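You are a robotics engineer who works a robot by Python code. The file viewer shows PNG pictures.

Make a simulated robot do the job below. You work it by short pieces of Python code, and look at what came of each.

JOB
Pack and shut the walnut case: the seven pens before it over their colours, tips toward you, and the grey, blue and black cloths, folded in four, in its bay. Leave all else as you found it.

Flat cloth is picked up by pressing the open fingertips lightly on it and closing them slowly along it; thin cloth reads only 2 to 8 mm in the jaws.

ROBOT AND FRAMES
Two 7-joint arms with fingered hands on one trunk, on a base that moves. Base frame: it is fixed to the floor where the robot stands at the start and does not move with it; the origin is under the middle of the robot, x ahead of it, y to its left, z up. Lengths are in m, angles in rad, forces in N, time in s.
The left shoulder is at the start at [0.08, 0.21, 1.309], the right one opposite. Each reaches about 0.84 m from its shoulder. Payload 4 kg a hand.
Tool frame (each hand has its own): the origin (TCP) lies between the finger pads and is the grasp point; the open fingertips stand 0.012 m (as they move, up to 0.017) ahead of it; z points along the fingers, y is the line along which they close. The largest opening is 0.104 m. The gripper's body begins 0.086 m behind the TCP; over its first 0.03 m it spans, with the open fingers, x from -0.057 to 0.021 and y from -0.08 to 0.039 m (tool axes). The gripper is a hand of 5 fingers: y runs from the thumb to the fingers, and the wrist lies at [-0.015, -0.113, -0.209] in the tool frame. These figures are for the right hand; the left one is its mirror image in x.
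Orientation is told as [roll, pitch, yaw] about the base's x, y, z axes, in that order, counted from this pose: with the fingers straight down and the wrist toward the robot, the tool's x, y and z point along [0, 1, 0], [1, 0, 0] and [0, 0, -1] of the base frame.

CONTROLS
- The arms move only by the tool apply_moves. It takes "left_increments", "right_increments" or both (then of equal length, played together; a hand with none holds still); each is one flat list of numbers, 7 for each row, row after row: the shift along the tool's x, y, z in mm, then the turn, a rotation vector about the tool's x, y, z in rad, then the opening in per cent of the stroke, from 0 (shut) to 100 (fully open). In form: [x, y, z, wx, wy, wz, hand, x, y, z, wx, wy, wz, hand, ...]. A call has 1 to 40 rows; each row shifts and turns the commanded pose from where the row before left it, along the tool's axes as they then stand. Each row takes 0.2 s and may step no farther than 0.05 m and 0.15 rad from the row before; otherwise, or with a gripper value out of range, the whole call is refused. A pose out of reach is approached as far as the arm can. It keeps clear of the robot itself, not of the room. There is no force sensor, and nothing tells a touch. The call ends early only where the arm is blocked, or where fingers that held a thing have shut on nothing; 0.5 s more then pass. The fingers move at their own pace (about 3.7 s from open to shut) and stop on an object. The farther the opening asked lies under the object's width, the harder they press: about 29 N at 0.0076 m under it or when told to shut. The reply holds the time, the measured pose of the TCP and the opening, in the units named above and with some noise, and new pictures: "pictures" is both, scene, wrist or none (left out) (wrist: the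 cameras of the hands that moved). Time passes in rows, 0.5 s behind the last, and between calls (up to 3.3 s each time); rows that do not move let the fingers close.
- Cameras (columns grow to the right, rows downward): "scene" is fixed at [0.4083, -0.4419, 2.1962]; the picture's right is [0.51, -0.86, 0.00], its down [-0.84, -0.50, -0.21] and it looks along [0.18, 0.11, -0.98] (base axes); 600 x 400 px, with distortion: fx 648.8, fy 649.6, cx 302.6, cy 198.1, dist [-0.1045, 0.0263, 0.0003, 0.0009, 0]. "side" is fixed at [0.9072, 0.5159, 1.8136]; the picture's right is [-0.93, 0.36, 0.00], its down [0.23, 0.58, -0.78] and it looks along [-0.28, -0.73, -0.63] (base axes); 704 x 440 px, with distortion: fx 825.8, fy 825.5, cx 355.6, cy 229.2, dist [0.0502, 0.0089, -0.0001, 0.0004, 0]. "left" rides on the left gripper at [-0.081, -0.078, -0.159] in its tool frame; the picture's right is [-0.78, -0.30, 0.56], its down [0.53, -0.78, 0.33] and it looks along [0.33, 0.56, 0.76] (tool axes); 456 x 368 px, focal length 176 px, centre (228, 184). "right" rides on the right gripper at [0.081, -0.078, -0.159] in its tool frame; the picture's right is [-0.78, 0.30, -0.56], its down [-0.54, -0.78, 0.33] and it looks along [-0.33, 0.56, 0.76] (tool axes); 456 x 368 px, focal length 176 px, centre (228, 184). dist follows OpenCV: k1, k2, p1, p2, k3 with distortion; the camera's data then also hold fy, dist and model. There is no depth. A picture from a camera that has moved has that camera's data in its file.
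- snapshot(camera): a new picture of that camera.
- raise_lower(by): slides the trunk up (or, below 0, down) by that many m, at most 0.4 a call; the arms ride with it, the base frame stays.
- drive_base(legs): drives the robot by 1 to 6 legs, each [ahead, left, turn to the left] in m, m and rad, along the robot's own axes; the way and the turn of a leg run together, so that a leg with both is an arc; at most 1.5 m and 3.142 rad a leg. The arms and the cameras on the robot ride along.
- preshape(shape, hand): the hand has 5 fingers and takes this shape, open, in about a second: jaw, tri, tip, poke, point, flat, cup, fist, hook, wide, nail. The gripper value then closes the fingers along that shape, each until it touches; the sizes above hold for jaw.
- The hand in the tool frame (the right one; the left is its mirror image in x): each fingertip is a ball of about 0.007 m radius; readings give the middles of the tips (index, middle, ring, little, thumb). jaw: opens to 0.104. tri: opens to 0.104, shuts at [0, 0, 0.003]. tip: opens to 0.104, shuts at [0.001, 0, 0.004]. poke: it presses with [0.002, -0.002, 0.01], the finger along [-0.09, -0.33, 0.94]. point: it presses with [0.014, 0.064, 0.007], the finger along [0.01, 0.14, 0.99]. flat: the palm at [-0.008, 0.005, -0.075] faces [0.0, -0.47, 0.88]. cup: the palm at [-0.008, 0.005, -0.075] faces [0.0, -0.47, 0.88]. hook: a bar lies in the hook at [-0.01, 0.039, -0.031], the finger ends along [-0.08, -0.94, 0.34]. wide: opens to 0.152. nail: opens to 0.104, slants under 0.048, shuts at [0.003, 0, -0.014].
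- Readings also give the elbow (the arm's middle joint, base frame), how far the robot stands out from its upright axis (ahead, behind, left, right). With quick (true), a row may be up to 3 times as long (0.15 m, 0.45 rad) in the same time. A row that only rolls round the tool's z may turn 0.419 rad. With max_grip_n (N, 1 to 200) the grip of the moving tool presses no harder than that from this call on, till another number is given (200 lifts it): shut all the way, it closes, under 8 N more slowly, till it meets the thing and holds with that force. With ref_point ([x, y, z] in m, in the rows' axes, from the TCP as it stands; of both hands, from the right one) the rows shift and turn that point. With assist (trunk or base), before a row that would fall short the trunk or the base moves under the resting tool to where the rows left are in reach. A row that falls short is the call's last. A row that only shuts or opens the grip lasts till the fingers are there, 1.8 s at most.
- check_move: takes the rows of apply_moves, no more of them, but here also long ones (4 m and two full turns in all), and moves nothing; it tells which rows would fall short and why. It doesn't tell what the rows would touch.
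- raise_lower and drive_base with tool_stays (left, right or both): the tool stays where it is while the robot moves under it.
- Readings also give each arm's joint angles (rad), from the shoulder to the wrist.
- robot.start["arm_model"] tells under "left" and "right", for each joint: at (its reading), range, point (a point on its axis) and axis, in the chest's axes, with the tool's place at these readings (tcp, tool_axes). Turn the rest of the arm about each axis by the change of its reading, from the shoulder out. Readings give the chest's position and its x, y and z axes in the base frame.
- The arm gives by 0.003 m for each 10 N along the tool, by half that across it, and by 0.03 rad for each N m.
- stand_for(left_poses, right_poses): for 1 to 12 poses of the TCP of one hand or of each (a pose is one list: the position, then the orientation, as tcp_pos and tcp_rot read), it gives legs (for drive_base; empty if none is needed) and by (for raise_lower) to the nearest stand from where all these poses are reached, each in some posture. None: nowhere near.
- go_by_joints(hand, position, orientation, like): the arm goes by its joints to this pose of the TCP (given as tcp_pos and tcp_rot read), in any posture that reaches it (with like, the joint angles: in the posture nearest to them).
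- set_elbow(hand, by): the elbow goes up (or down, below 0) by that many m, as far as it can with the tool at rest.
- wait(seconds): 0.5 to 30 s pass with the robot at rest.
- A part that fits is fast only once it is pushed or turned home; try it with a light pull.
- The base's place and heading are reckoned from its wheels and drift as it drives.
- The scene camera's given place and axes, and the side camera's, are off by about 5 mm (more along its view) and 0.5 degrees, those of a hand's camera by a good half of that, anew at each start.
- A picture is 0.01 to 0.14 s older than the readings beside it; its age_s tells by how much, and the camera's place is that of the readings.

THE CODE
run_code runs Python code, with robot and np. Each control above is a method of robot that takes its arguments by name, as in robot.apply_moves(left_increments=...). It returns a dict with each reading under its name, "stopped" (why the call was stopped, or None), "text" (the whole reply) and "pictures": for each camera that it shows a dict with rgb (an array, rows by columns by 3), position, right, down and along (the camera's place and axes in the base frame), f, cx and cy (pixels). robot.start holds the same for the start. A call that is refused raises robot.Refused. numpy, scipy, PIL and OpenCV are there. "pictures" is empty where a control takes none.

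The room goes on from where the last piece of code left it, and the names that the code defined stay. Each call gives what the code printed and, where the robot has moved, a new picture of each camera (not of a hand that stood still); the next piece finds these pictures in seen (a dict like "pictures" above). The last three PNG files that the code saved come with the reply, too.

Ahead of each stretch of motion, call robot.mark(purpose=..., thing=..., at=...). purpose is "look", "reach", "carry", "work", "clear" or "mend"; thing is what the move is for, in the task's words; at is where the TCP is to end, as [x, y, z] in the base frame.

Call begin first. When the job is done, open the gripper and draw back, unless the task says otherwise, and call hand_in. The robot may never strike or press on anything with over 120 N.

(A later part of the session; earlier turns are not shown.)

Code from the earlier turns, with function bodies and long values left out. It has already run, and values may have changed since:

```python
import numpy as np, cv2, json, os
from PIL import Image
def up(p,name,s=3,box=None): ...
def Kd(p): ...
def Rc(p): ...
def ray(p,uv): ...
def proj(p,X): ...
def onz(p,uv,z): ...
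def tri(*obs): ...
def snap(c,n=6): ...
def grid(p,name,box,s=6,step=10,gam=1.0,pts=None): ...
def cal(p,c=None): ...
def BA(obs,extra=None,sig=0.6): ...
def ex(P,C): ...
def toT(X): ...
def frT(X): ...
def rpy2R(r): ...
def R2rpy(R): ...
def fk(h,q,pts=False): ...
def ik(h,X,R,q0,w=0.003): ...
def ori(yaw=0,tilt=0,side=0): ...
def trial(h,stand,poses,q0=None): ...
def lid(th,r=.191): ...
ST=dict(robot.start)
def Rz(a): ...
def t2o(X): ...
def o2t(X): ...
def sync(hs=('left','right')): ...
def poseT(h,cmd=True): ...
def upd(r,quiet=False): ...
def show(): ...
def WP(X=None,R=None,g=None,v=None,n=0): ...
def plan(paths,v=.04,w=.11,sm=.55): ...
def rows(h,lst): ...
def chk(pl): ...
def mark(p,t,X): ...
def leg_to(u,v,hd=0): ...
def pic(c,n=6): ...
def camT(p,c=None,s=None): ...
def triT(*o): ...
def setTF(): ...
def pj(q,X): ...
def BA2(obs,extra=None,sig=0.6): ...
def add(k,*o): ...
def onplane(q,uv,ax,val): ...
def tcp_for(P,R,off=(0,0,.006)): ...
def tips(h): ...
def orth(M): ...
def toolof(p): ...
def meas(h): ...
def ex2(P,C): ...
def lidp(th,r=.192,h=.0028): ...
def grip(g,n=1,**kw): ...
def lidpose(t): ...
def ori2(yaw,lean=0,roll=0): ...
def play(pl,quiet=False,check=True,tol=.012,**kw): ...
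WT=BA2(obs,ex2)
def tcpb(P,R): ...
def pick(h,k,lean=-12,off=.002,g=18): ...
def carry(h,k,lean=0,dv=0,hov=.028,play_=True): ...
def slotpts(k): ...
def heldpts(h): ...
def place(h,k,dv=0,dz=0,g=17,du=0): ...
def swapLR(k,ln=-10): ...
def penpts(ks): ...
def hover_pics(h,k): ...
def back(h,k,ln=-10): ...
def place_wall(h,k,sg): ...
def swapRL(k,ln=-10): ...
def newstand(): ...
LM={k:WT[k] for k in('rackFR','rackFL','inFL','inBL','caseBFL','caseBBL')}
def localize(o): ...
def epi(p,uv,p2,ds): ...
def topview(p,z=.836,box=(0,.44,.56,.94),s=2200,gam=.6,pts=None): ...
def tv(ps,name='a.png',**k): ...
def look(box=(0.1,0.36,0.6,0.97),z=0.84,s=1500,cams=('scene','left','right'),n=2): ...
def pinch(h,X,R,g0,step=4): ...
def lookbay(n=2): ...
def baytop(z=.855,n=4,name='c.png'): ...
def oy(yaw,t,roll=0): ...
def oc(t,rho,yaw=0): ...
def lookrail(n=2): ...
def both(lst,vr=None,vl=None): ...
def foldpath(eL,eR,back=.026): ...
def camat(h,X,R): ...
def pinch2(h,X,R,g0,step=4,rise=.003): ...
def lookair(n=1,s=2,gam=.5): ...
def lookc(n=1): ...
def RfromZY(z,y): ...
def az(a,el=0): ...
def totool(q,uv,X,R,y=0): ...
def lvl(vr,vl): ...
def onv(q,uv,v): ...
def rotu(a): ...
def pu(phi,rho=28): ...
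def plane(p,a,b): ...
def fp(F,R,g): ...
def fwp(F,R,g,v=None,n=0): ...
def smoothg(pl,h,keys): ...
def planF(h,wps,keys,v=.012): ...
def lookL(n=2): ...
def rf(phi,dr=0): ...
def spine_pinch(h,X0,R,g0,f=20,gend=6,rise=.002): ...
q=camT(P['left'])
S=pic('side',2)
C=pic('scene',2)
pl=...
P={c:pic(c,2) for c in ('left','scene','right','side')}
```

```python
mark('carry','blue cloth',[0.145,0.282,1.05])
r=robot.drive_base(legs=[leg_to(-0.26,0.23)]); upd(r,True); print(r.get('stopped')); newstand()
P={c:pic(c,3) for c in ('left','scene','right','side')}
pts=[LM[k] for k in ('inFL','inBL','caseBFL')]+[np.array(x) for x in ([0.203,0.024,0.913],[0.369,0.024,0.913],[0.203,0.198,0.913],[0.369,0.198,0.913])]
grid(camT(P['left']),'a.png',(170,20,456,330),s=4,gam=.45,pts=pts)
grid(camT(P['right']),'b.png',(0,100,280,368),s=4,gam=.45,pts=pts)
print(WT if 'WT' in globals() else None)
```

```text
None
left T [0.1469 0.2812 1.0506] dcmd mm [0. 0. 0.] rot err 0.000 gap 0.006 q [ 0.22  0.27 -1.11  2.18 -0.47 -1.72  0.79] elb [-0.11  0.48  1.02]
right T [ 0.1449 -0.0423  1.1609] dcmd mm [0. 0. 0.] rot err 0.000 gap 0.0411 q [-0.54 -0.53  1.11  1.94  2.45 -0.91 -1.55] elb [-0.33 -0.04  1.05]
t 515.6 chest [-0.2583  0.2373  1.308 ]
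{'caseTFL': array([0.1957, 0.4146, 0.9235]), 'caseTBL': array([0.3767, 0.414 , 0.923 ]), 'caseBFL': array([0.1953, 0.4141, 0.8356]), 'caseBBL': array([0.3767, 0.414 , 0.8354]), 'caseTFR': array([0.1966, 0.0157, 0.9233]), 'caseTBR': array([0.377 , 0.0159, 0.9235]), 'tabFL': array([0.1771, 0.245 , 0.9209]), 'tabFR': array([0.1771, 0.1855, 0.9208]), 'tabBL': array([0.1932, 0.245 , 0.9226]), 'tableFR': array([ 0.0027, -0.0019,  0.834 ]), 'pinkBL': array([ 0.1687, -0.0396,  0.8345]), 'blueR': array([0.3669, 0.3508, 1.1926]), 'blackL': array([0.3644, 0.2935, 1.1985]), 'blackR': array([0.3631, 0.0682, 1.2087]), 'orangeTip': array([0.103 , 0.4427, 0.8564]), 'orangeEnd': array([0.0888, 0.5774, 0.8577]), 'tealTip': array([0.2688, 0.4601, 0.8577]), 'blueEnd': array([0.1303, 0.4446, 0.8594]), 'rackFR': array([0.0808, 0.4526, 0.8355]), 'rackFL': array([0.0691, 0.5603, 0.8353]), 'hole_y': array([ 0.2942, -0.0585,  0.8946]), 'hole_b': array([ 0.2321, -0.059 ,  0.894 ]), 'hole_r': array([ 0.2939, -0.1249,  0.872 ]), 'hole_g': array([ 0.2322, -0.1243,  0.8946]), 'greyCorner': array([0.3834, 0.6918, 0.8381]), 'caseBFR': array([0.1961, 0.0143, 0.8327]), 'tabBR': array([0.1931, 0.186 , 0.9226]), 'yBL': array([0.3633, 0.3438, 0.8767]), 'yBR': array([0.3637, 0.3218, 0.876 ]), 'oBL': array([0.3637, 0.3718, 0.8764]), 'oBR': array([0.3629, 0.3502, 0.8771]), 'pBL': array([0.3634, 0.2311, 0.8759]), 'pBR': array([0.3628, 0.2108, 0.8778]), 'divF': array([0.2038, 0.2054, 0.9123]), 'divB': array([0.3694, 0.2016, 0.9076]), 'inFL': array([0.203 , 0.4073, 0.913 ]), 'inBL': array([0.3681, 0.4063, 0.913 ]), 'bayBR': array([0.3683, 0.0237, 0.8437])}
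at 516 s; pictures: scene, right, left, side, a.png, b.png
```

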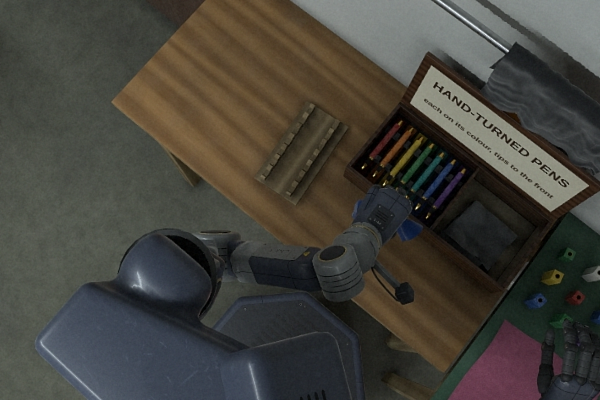

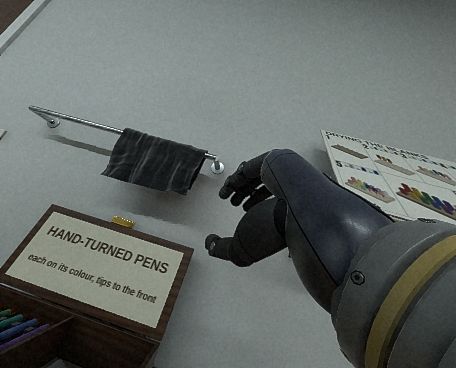

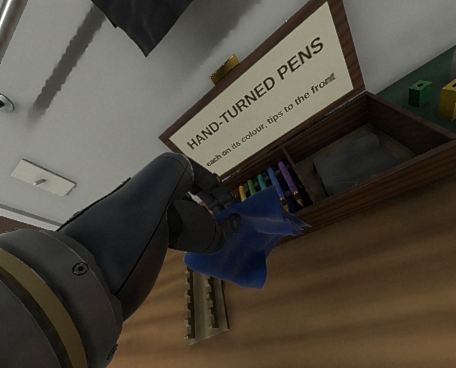

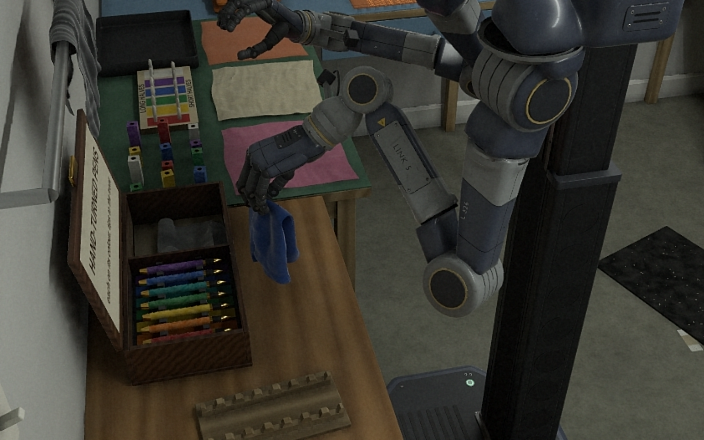

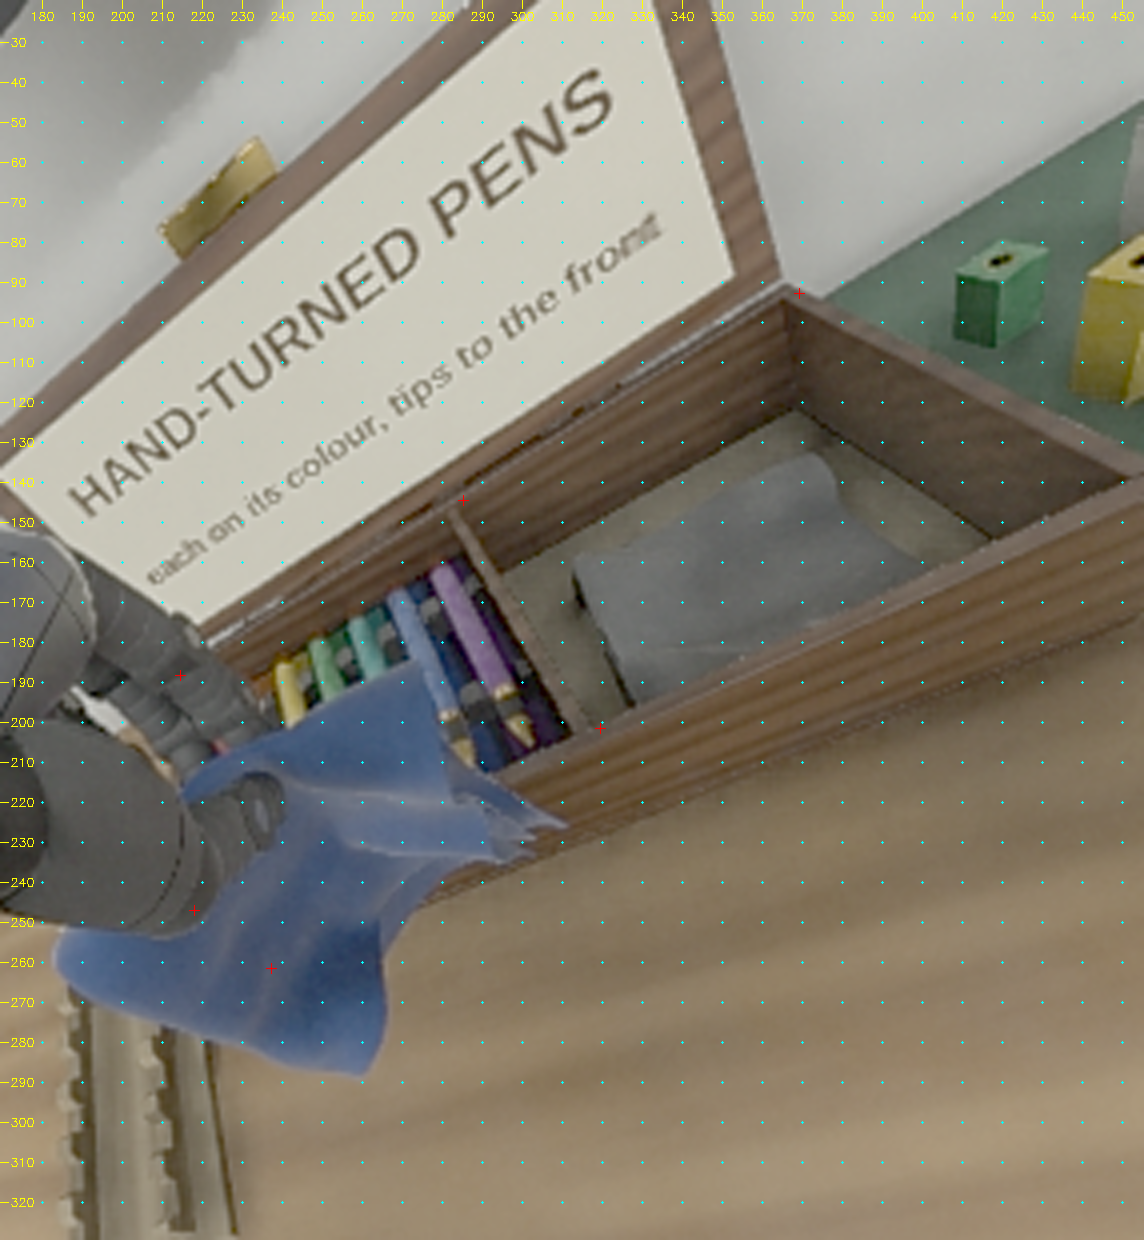

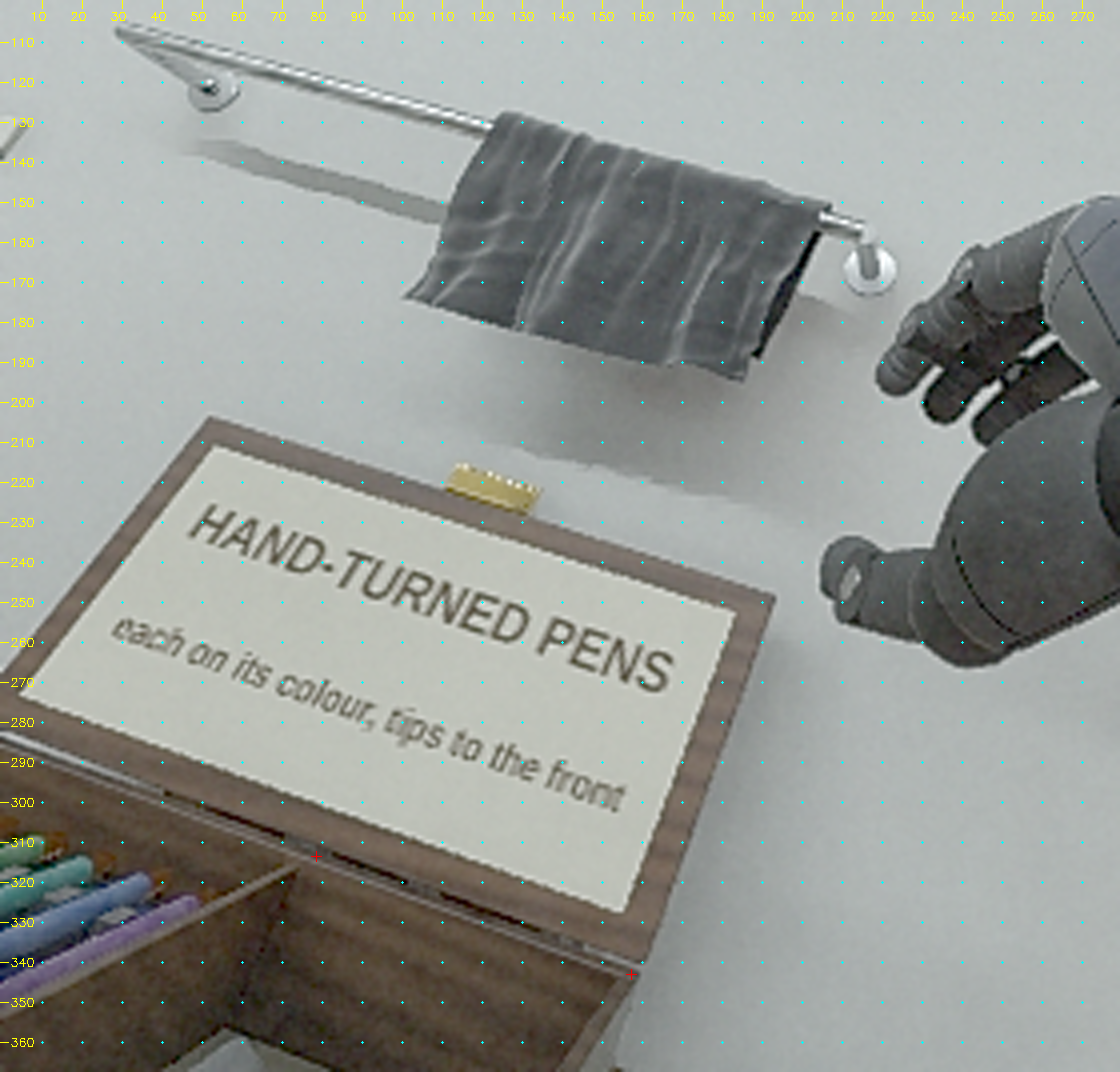

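```python
localize([(P['left'],[0.369,0.024,0.913],(365.5,95)),(P['left'],WT['bayBR'],(367.5,121.5)),(P['left'],[0.203,0.024,0.913],(451,139)),(P['left'],WT['divF'],(312,203.5)),(P['left'],WT['divB'],(282,146.5)),(P['left'],WT['rackFR'],(229,327.5)),
          (P['right'],[0.369,0.024,0.913],(153.5,343.5)),(P['right'],WT['divB'],(74,316)),(P['right'],WT['blackL'],(100.5,173.5)),(P['right'],WT['blackR'],(185,194.5))])
sync(); show()
grid(camT(P['side']),'a.png',(230,170,320,300),s=8,gam=.42)
for uv in [(274,185),(310,226),(260,288),(183,259)]:
    print(uv); epi(P['left'],uv,[P['side']],[.18,.20,.22,.24,.26,.28,.30,.32])
```

```text
shift [0.0064 0.0042 0.003 ] res [-0.7 -0.6  1.5 -0.4  0.3  0.8 -0.5  0.2  0.1  1.4 -1.4  1.2  1.8 -2.4  0.2 -1.6  0.4  0.4  0.7 -0.2]
left T [0.145  0.2767 1.0506] dcmd mm [0. 0. 0.] rot err 0.000 gap 0.006 q [ 0.22  0.27 -1.11  2.18 -0.47 -1.72  0.79] elb [-0.12  0.48  1.02]
right T [ 0.141  -0.0468  1.1609] dcmd mm [0. 0. 0.] rot err 0.000 gap 0.0411 q [-0.54 -0.53  1.11  1.94  2.45 -0.91 -1.55] elb [-0.33 -0.04  1.05]
t 515.6 chest [-0.2605  0.2353  1.308 ]
(274, 185)
[0.156 0.221 1.052] [[250.5, 178.4]]
[0.169 0.224 1.038] [[243.3, 188.1]]
[0.182 0.228 1.023] [[236.2, 197.9]]
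[0.194 0.231 1.008] [[229.2, 207.5]]
[0.207 0.234 0.993] [[222.1, 217.1]]
[0.22  0.237 0.978] [[215.2, 226.6]]
[0.233 0.24  0.963] [[208.2, 236.1]]
[0.246 0.243 0.948] [[201.4, 245.4]]
(310, 226)
[0.116 0.211 1.025] [[275.3, 185.5]]
[0.125 0.213 1.007] [[270.9, 195.8]]
[0.133 0.215 0.989] [[266.6, 206.0]]
[0.142 0.217 0.971] [[262.3, 216.0]]
[0.15  0.219 0.953] [[258.1, 225.9]]
[0.159 0.221 0.935] [[253.9, 235.7]]
[0.168 0.223 0.917] [[249.8, 245.4]]
[0.176 0.225 0.899] [[245.7, 254.9]]
(260, 288)
[0.08  0.271 1.029] [[303.9, 202.1]]
[0.084 0.28  1.012] [[302.4, 214.5]]
[0.089 0.289 0.994] [[301.0, 226.9]]
[0.093 0.297 0.977] [[299.5, 239.2]]
[0.098 0.306 0.959] [[298.1, 251.4]]
[0.102 0.314 0.942] [[296.6, 263.6]]
[0.107 0.323 0.924] [[295.2, 275.7]]
[0.112 0.332 0.907] [[293.8, 287.7]]
(183, 259)
[0.108 0.319 1.077] [[289.4, 197.7]]
[0.116 0.333 1.065] [[286.2, 210.4]]
[0.123 0.346 1.053] [[283.0, 223.2]]
[0.131 0.36  1.04 ] [[279.7, 236.1]]
[0.139 0.374 1.028] [[276.5, 249.1]]
[0.147 0.388 1.016] [[273.1, 262.2]]
[0.154 0.402 1.004] [[269.8, 275.4]]
[0.162 0.416 0.992] [[266.4, 288.7]]
at 516 s; pictures: a.png
```

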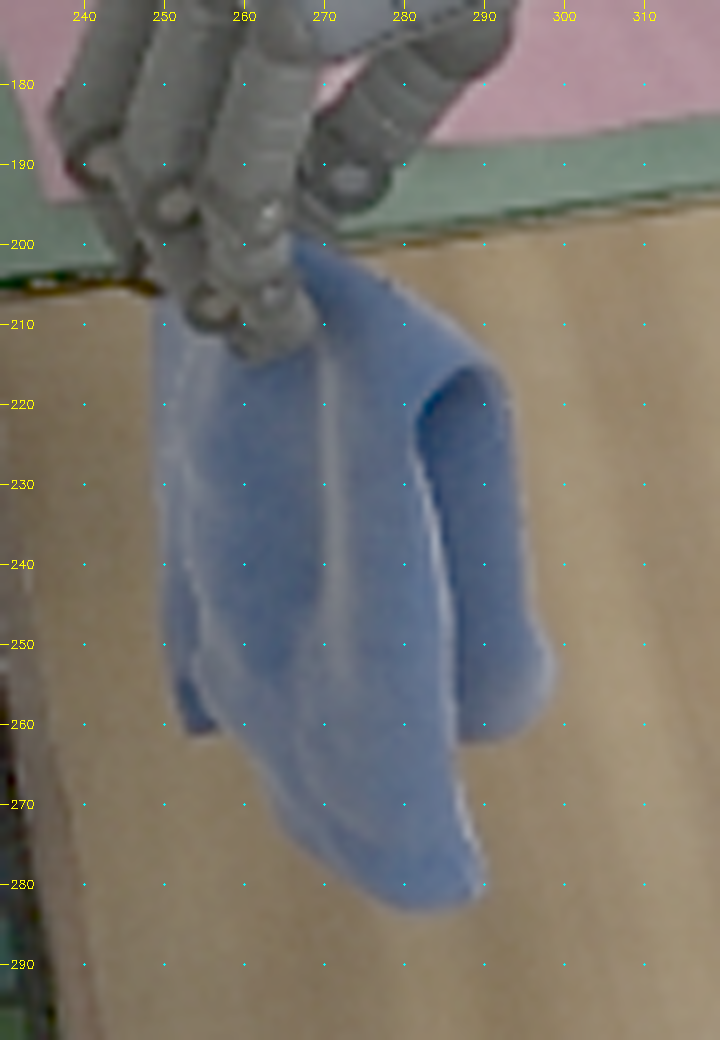

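```python
VB=0.110
wps=[WP([0.135,0.19,1.035],ori(2,15),g=0,v=.025),WP([0.135,0.125,1.005],ori(0,15),g=0,v=.02),WP([0.175,VB,0.988],ori(0,15),v=.016),WP([0.25,VB,0.958],ori(0,15),v=.016),WP([0.30,VB,0.928],ori(0,16),v=.014),WP([0.338,VB,0.897],ori(0,18),v=.01)]
pl=plan({'left':wps}); chk(pl)
def lookbayL(n=3,z=.86):
    P={c:pic(c,n) for c in ('scene','side','left')}
    g=lambda im,s:cv2.resize((255*(im/255.)**.45).astype(np.uint8),None,fx=s,fy=s,interpolation=cv2.INTER_CUBIC)
    Image.fromarray(g(P['side']['rgb'][150:290,110:260],6)).save('a.png')
    Image.fromarray(g(P['left']['rgb'][120:368,150:456],3.5)).save('b.png')
    Image.fromarray(np.hstack([topview(P[c],z=z,box=(0.19,0.385,0.01,0.21),s=2800,gam=.42) for c in ('left','side','scene')])).save('c.png'); return P
mark('carry','blue cloth',wps[-1]['X'])
play(pl,True); show()
P=lookbayL()
```

```text
26 rows: every row is in reach
left fingertips at the last pose, as now bent (base frame): [[0.846, -0.686, 0.895], [0.848, -0.669, 0.896], [0.845, -0.651, 0.897], [0.844, -0.637, 0.91], [0.832, -0.679, 0.894]]
left T [0.3376 0.1099 0.8964] dcmd mm [-0.4 -0.1 -0.6] rot err 0.006 gap 0.006 q [-0.37  0.79 -0.92  0.84 -0.32 -1.04  1.36] elb [0.02 0.39 1.09]
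right T [ 0.141  -0.0476  1.1607] dcmd mm [ 0.  -0.8 -0.2] rot err 0.001 gap 0.0411 q [-0.53 -0.53  1.11  1.95  2.45 -0.91 -1.55] elb [-0.33 -0.04  1.05]
t 521.5 chest [-0.2596  0.2354  1.3078]
at 522 s; pictures: scene, left, side, a.png, b.png, c.png
```

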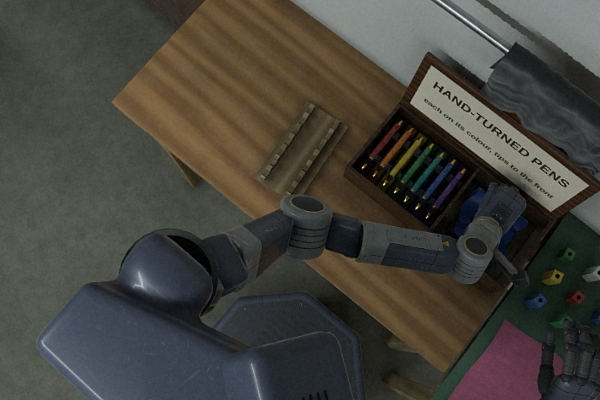

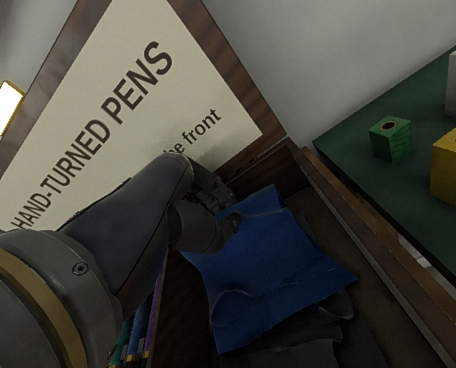

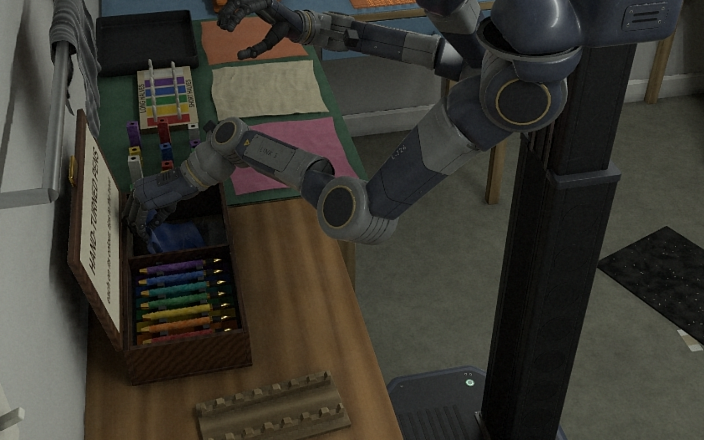

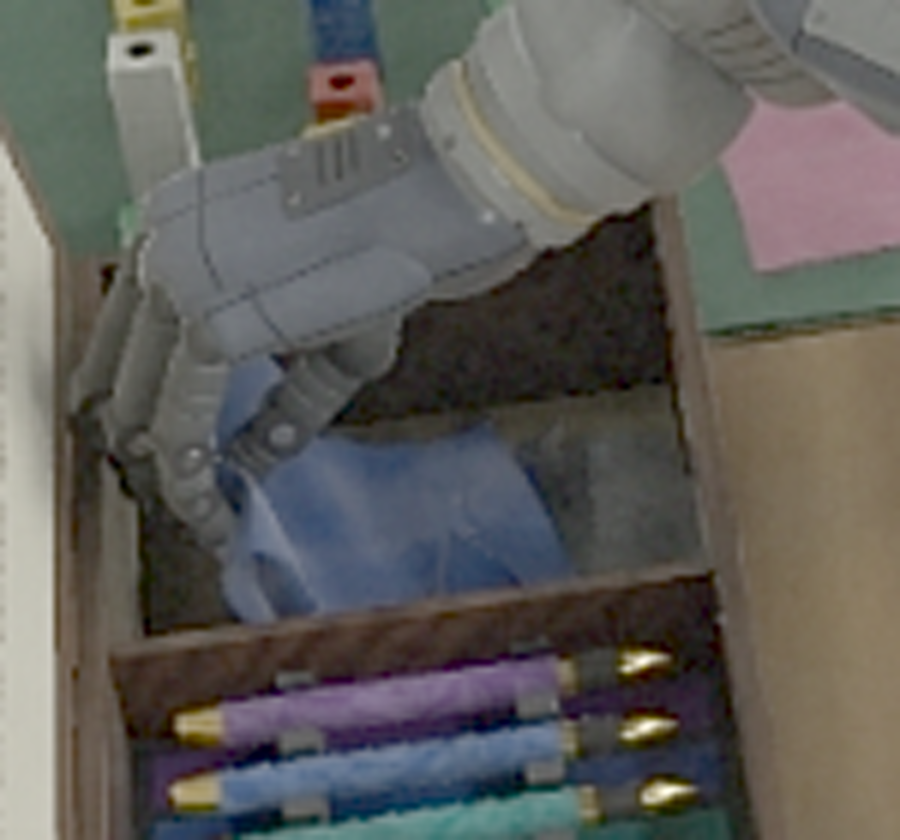

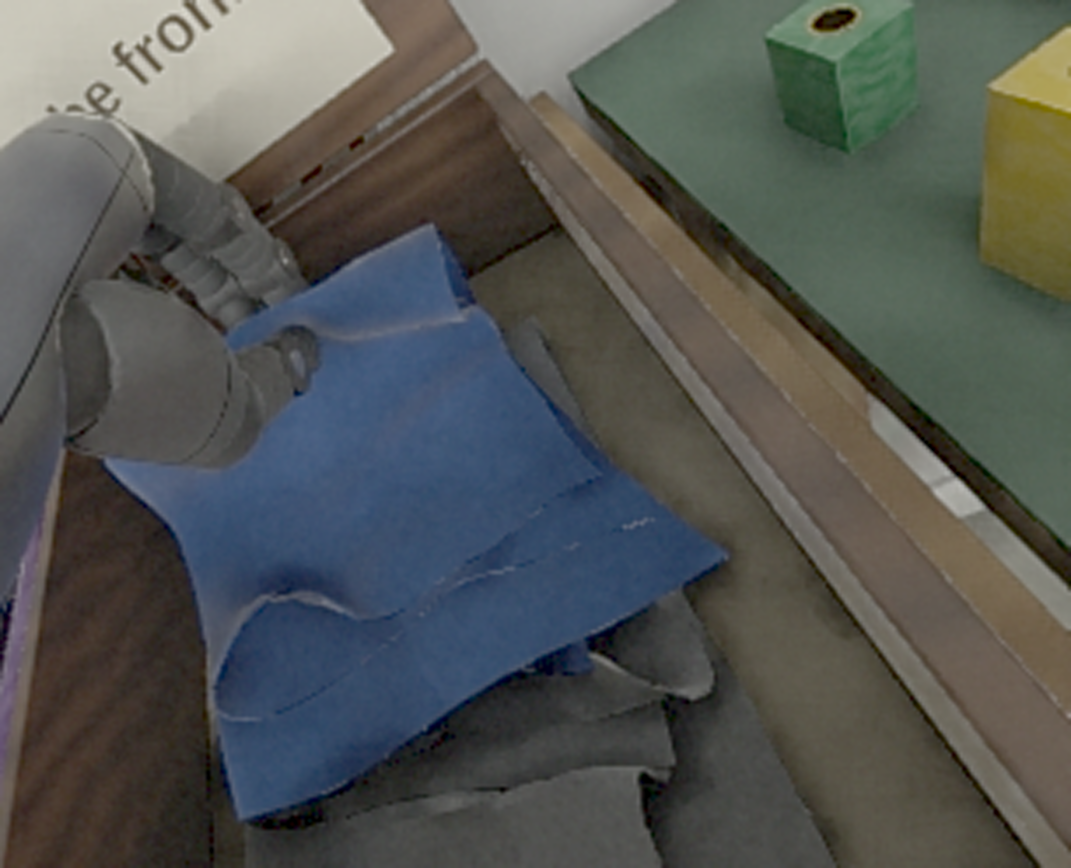

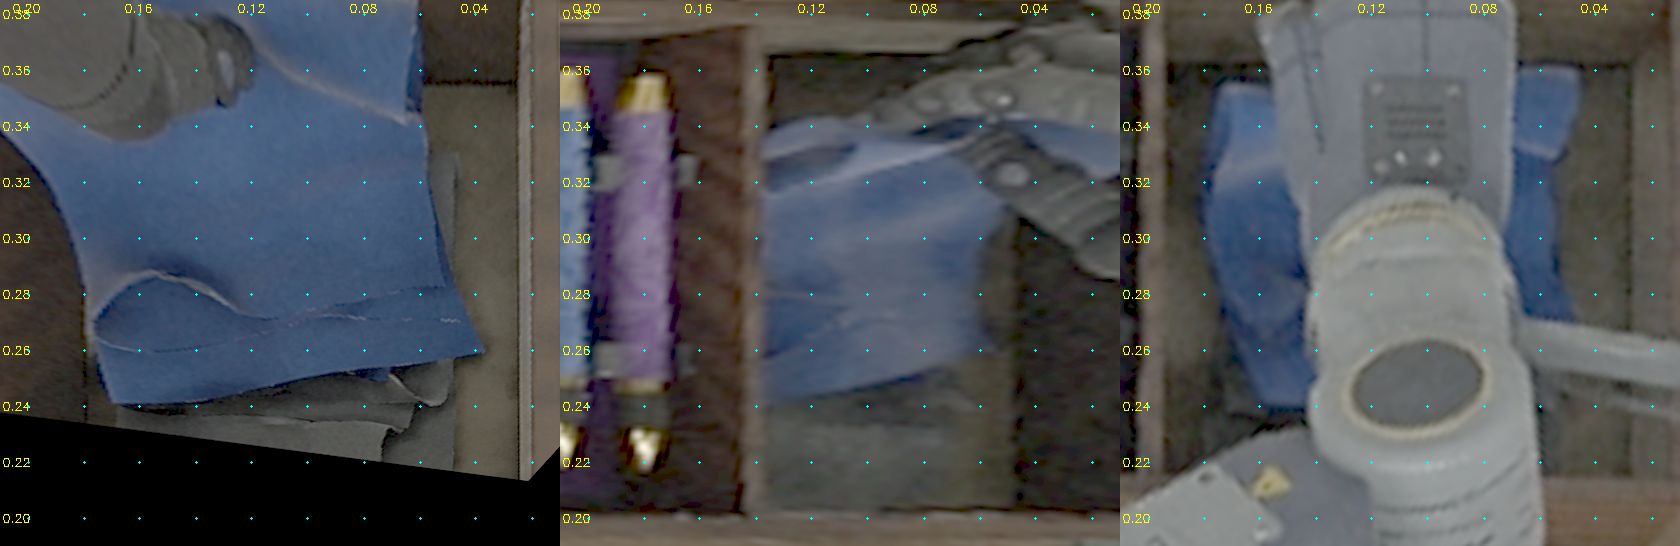

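```python
Rb=ori(0,18)
wps=[WP([0.330,VB,0.884],Rb,g=0,v=.006),WP([0.326,VB,0.879],Rb,g=0,v=.005),WP([0.324,VB,0.879],Rb,g=24,n=5),WP([0.322,VB,0.905],Rb,g=30,v=.012),WP([0.27,0.135,0.99],ori(0,20),g=50,v=.025)]
mark('clear','blue cloth',wps[-1]['X'])
try: play(plan({'left':wps}),True)
except Exception as e: print('EXC',e)
show()
P=lookbayL()
```

```text
left T [0.2693 0.1344 0.9891] dcmd mm [-0.7 -0.6 -0.9] rot err 0.003 gap 0.0512 q [-0.2   0.68 -1.    1.41 -0.35 -1.4   1.2 ] elb [-0.    0.43  1.07]
right T [ 0.141  -0.0477  1.1607] dcmd mm [ 0.  -0.9 -0.2] rot err 0.001 gap 0.0411 q [-0.53 -0.53  1.11  1.95  2.45 -0.91 -1.55] elb [-0.33 -0.04  1.05]
t 526.0 chest [-0.2599  0.2355  1.3077]
at 526 s; pictures: scene, left, side, a.png, b.png, c.png
```

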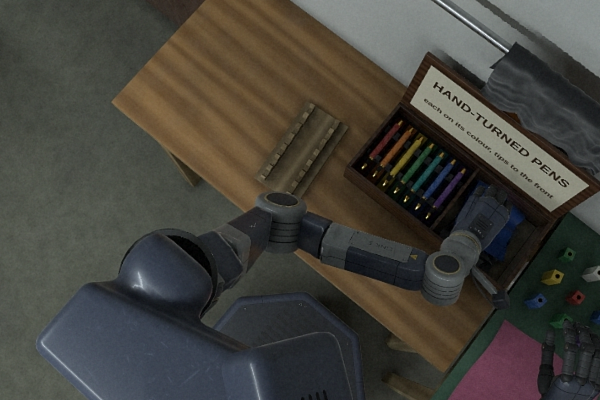

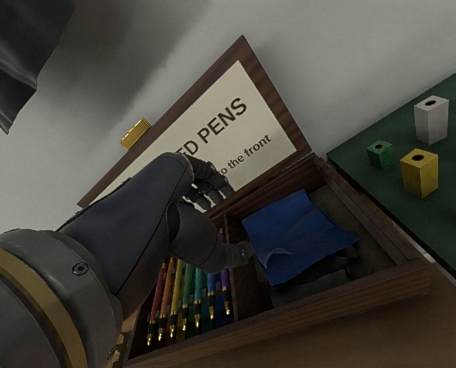

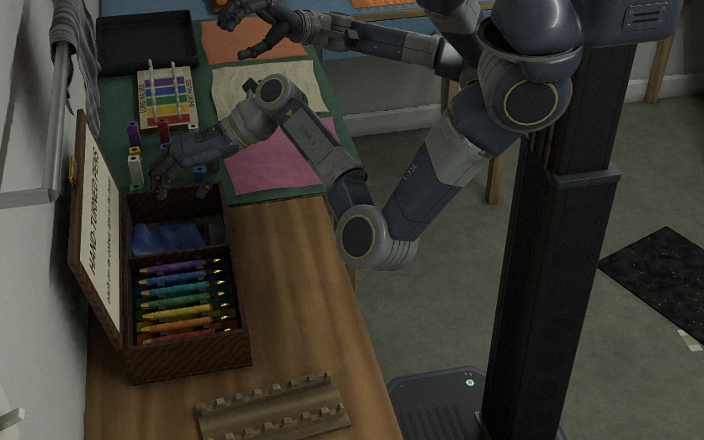

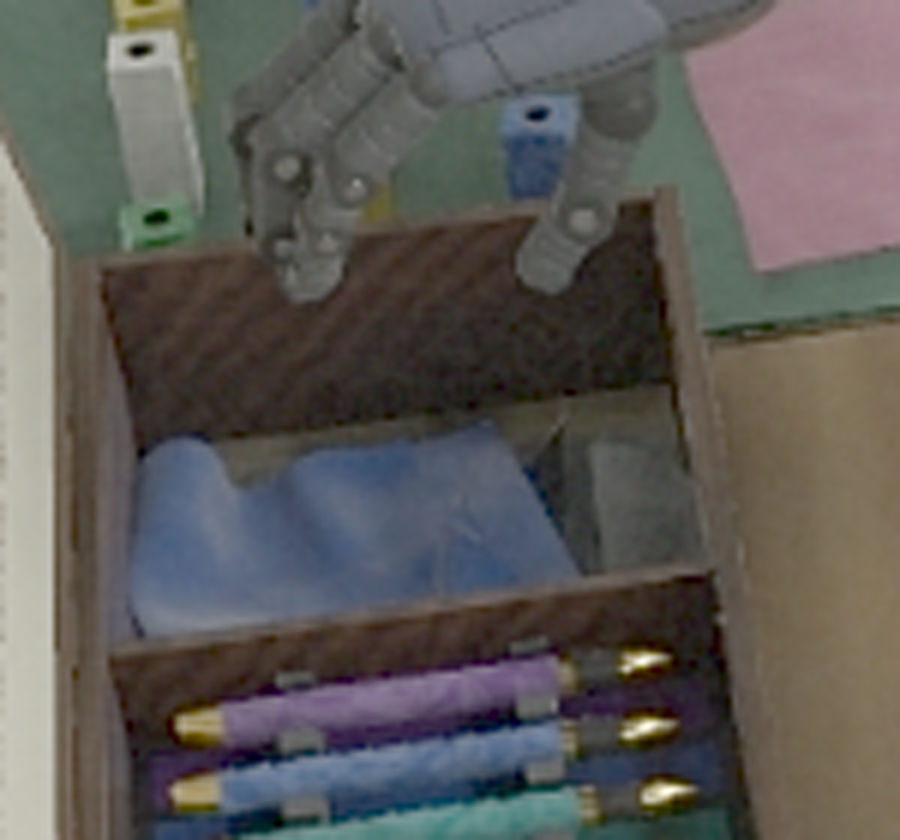

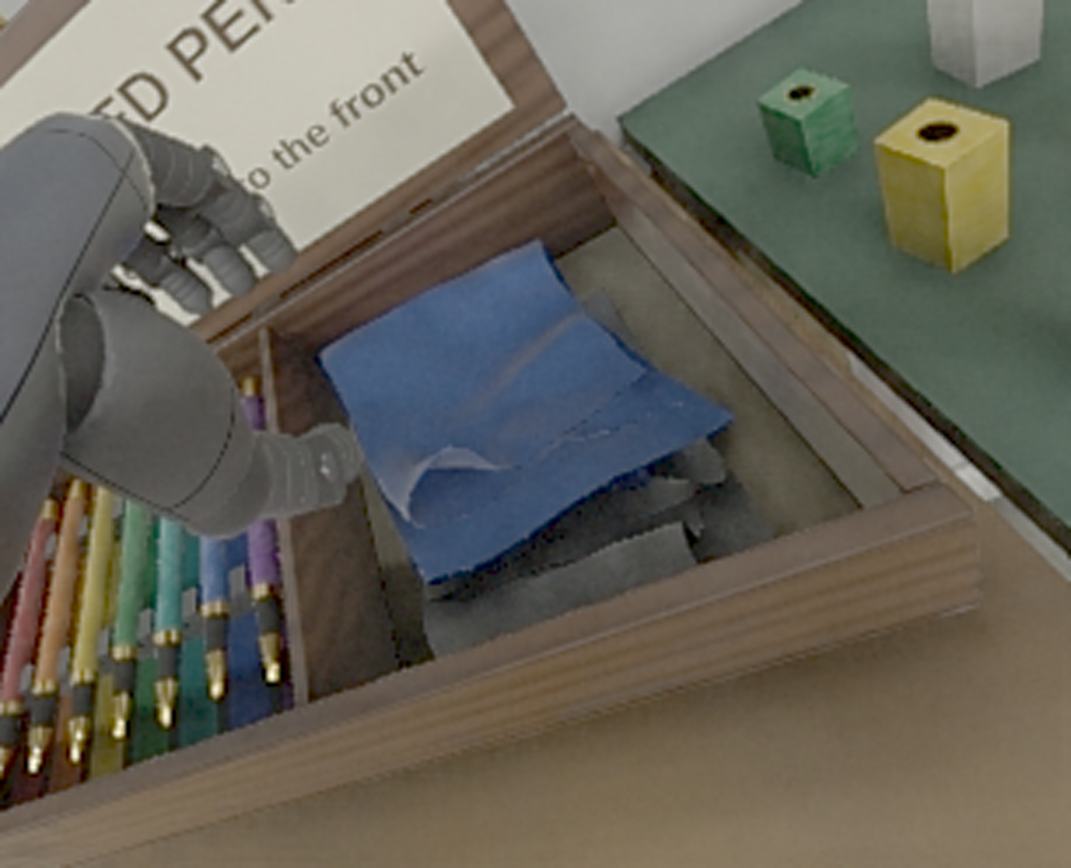

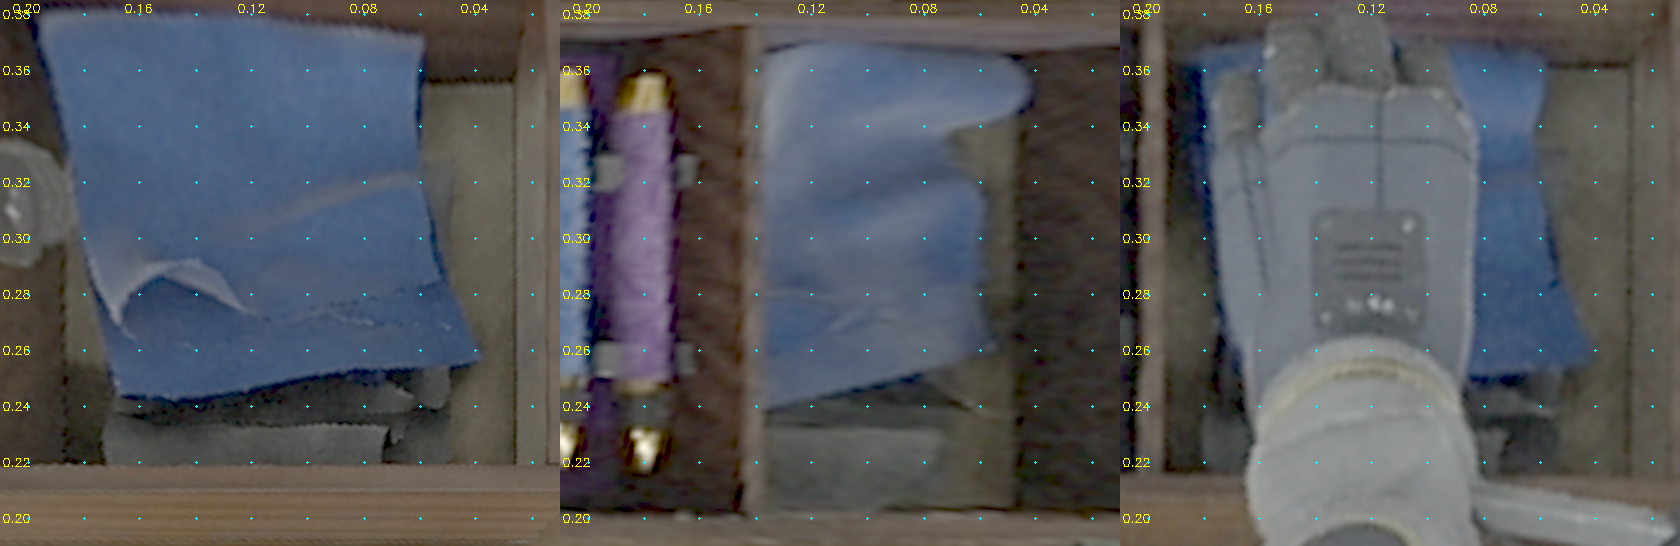

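```python
RgR,RgL=oc(124,36),oc(124,-37)
PR=np.array([0.3631,0.0682+.019,1.2087+.019]); PLf=np.array([0.3644,0.2935-.019,1.1985+.019])
XgR,XgL=tcp_for(PR,RgR,(0,0,.004)),tcp_for(PLf,RgL,(0,0,.004))
up={'left':[WP([0.225,0.225,1.085],oc(48,-22),g=65),WP([0.24,0.27,1.17],oc(88,-34)),WP(XgL-[.08,0,.003],RgL)],
    'right':[WP([0.16,-0.025,1.17],oc(80,35,-2),g=65),WP([0.215,0.04,1.195],oc(102,36)),WP(XgR-[.08,0,.003],RgR)]}
pl=plan(up); chk(pl)
def pull(vr,vl):
    o={'left':[],'right':[]}
    for u,z,t,rho in [(0.305,1.21,108,35),(0.245,1.195,80,33),(0.20,1.175,50,31),(0.205,1.16,15,28)]:
        o['right'].append(WP([u,vr,z],oc(t,rho,-8 if t<60 else 0),g=0,v=.02)); o['left'].append(WP([u,vl,z],oc(t,-rho),g=0,v=.02))
    return o
pp=pull(XgR[1],XgL[1])
chk(plan({'left':up['left']+[WP(XgL,RgL)]+pp['left'],'right':up['right']+[WP(XgR,RgR)]+pp['right']}))
st=np.array([-0.26,0.2355,1.308])
trial('right',st,[(w['X'],w['R']) for w in up['right']+[WP(XgR,RgR)]+pp['right']],np.array(ST['right_joint angles']))
trial('left',st,[(w['X'],w['R']) for w in up['left']+[WP(XgL,RgL)]+pp['left']],np.array(ST['left_joint angles']))
```

```text
20 rows: every row is in reach
left fingertips at the last pose, as now bent (base frame): [[0.787, -0.508, 1.238], [0.797, -0.496, 1.244], [0.806, -0.482, 1.249], [0.807, -0.462, 1.249], [0.827, -0.509, 1.184]]
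right fingertips at the last pose, as now bent (base frame): [[0.76, -0.683, 1.246], [0.766, -0.698, 1.251], [0.769, -0.715, 1.255], [0.764, -0.732, 1.256], [0.792, -0.694, 1.201]]
40 rows: every row is in reach
left fingertips at the last pose, as now bent (base frame): [[0.761, -0.504, 1.166], [0.765, -0.49, 1.159], [0.77, -0.474, 1.154], [0.773, -0.455, 1.158], [0.698, -0.488, 1.147]]
right fingertips at the last pose, as now bent (base frame): [[0.728, -0.682, 1.166], [0.726, -0.697, 1.159], [0.722, -0.713, 1.154], [0.717, -0.731, 1.159], [0.675, -0.672, 1.15]]
right [ 0.16  -0.025  1.17 ] err 0.0000 [-0.53 -0.35  1.1   1.87  2.39 -1.02 -1.62] elbow [-0.29 -0.01  1.03] wrist [-0.02 -0.15  1.09]
right [0.215 0.04  1.195] err 0.0001 [-0.55  0.08  1.05  1.6   2.33 -1.29 -1.94] elbow [-0.18  0.05  1.01] wrist [ 0.08 -0.1   1.05]
right [0.28  0.085 1.223] err 0.0001 [-0.35  0.52  0.91  1.15  2.2  -1.66 -2.26] elbow [-0.06  0.09  1.04] wrist [ 0.21 -0.05  1.04]
right [0.36  0.085 1.226] err 0.0001 [-0.13  0.79  0.8   0.72  2.05 -1.73 -2.4 ] elbow [0.02 0.07 1.09] wrist [ 0.29 -0.05  1.04]
right [0.305 0.085 1.21 ] err 0.0001 [-0.41  0.43  0.9   1.3   2.15 -1.37 -2.1 ] elbow [-0.08  0.09  1.03] wrist [ 0.19 -0.05  1.05]
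right [0.245 0.085 1.195] err 0.0001 [-0.51 -0.05  0.75  1.89  2.04 -0.73 -1.6 ] elbow [-0.21  0.02  1.01] wrist [ 0.06 -0.04  1.11]
right [0.2   0.085 1.175] err 0.0004 [-0.26 -0.2   0.42  2.33  0.75 -0.66 -0.2 ] elbow [-0.26  0.01  1.02] wrist [-0.02 -0.01  1.2 ]
right [0.205 0.085 1.16 ] err 0.0002 [-0.15  0.43  0.33  2.26  0.32 -1.74  0.24] elbow [-0.08  0.05  1.03] wrist [ 0.04 -0.    1.3 ]
left [0.225 0.225 1.085] err 0.0002 [ 0.78  0.79 -1.98  1.99 -0.79 -1.07  1.76] elbow [-0.04  0.61  1.1 ] wrist [0.01 0.32 1.13]
left [0.24 0.27 1.17] err 0.0001 [ 0.81  1.14 -2.23  1.74 -1.63 -1.27  2.57] elbow [-0.    0.66  1.19] wrist [0.07 0.4  1.06]
left [0.282 0.277 1.213] err 0.0001 [ 0.53  1.17 -2.09  1.13 -1.98 -1.67  2.77] elbow [0.05 0.6  1.2 ] wrist [0.21 0.41 1.03]
left [0.362 0.277 1.216] err 0.0032 [ 0.26  1.25 -2.23  0.72 -1.63 -1.79  2.98] elbow [0.09 0.54 1.22] wrist [0.29 0.41 1.03]
left [0.305 0.277 1.21 ] err 0.0001 [ 0.54  1.29 -2.21  1.32 -1.66 -1.56  2.76] elbow [0.06 0.61 1.24] wrist [0.19 0.41 1.05]
left [0.245 0.277 1.195] err 0.0001 [ 0.79  1.33 -2.23  1.91 -1.34 -1.26  2.52] elbow [0.01 0.67 1.25] wrist [0.06 0.4  1.11]
left [0.2   0.277 1.175] err 0.0001 [ 0.87  1.45 -2.11  2.28 -0.64 -1.13  2.27] elbow [-0.    0.69  1.28] wrist [-0.   0.4  1.2]
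left [0.205 0.277 1.16 ] err 0.0002 [ 0.83  1.77 -1.71  2.19  0.63 -0.87  1.96] elbow [0.   0.68 1.37] wrist [0.05 0.39 1.3 ]
at 526 s; pictures: scene, side
```

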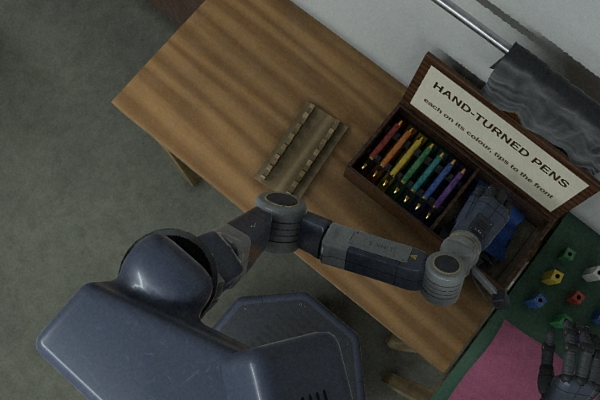

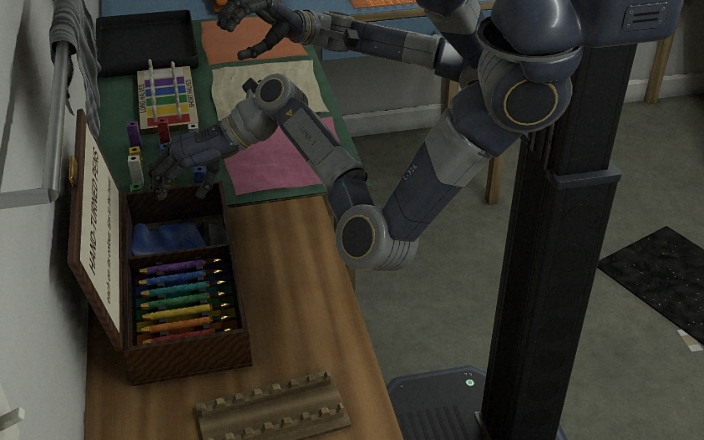

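```python
mark('reach','black cloth',XgR-[.08,0,.003])
play(pl,True); show()
P={c:pic(c,4) for c in ('left','right','side','scene')}
pts=[WT['blackL'],WT['blackR']]
grid(camT(P['left']),'a.png',(150,60,456,330),s=4,gam=.4,pts=pts)
grid(camT(P['right']),'b.png',(0,60,306,330),s=4,gam=.4,pts=pts)
grid(camT(P['side']),'c.png',(30,0,170,170),s=6,gam=.4,pts=pts)
```

```text
left T [0.2825 0.2779 1.2122] dcmd mm [ 0.7  1.  -0.5] rot err 0.003 gap 0.0684 q [-0.38  0.41  0.46  1.15 -0.69  1.44  0.54] elb [-0.09  0.4   1.03]
right T [0.2804 0.0853 1.2226] dcmd mm [-0.   0.5 -0.3] rot err 0.006 gap 0.0676 q [-0.41  0.56  1.03  1.16  2.13 -1.7  -2.22] elb [-0.05  0.1   1.05]
t 530.7 chest [-0.2587  0.2367  1.3084]
at 531 s; pictures: scene, right, left, side, a.png, b.png, c.png
```

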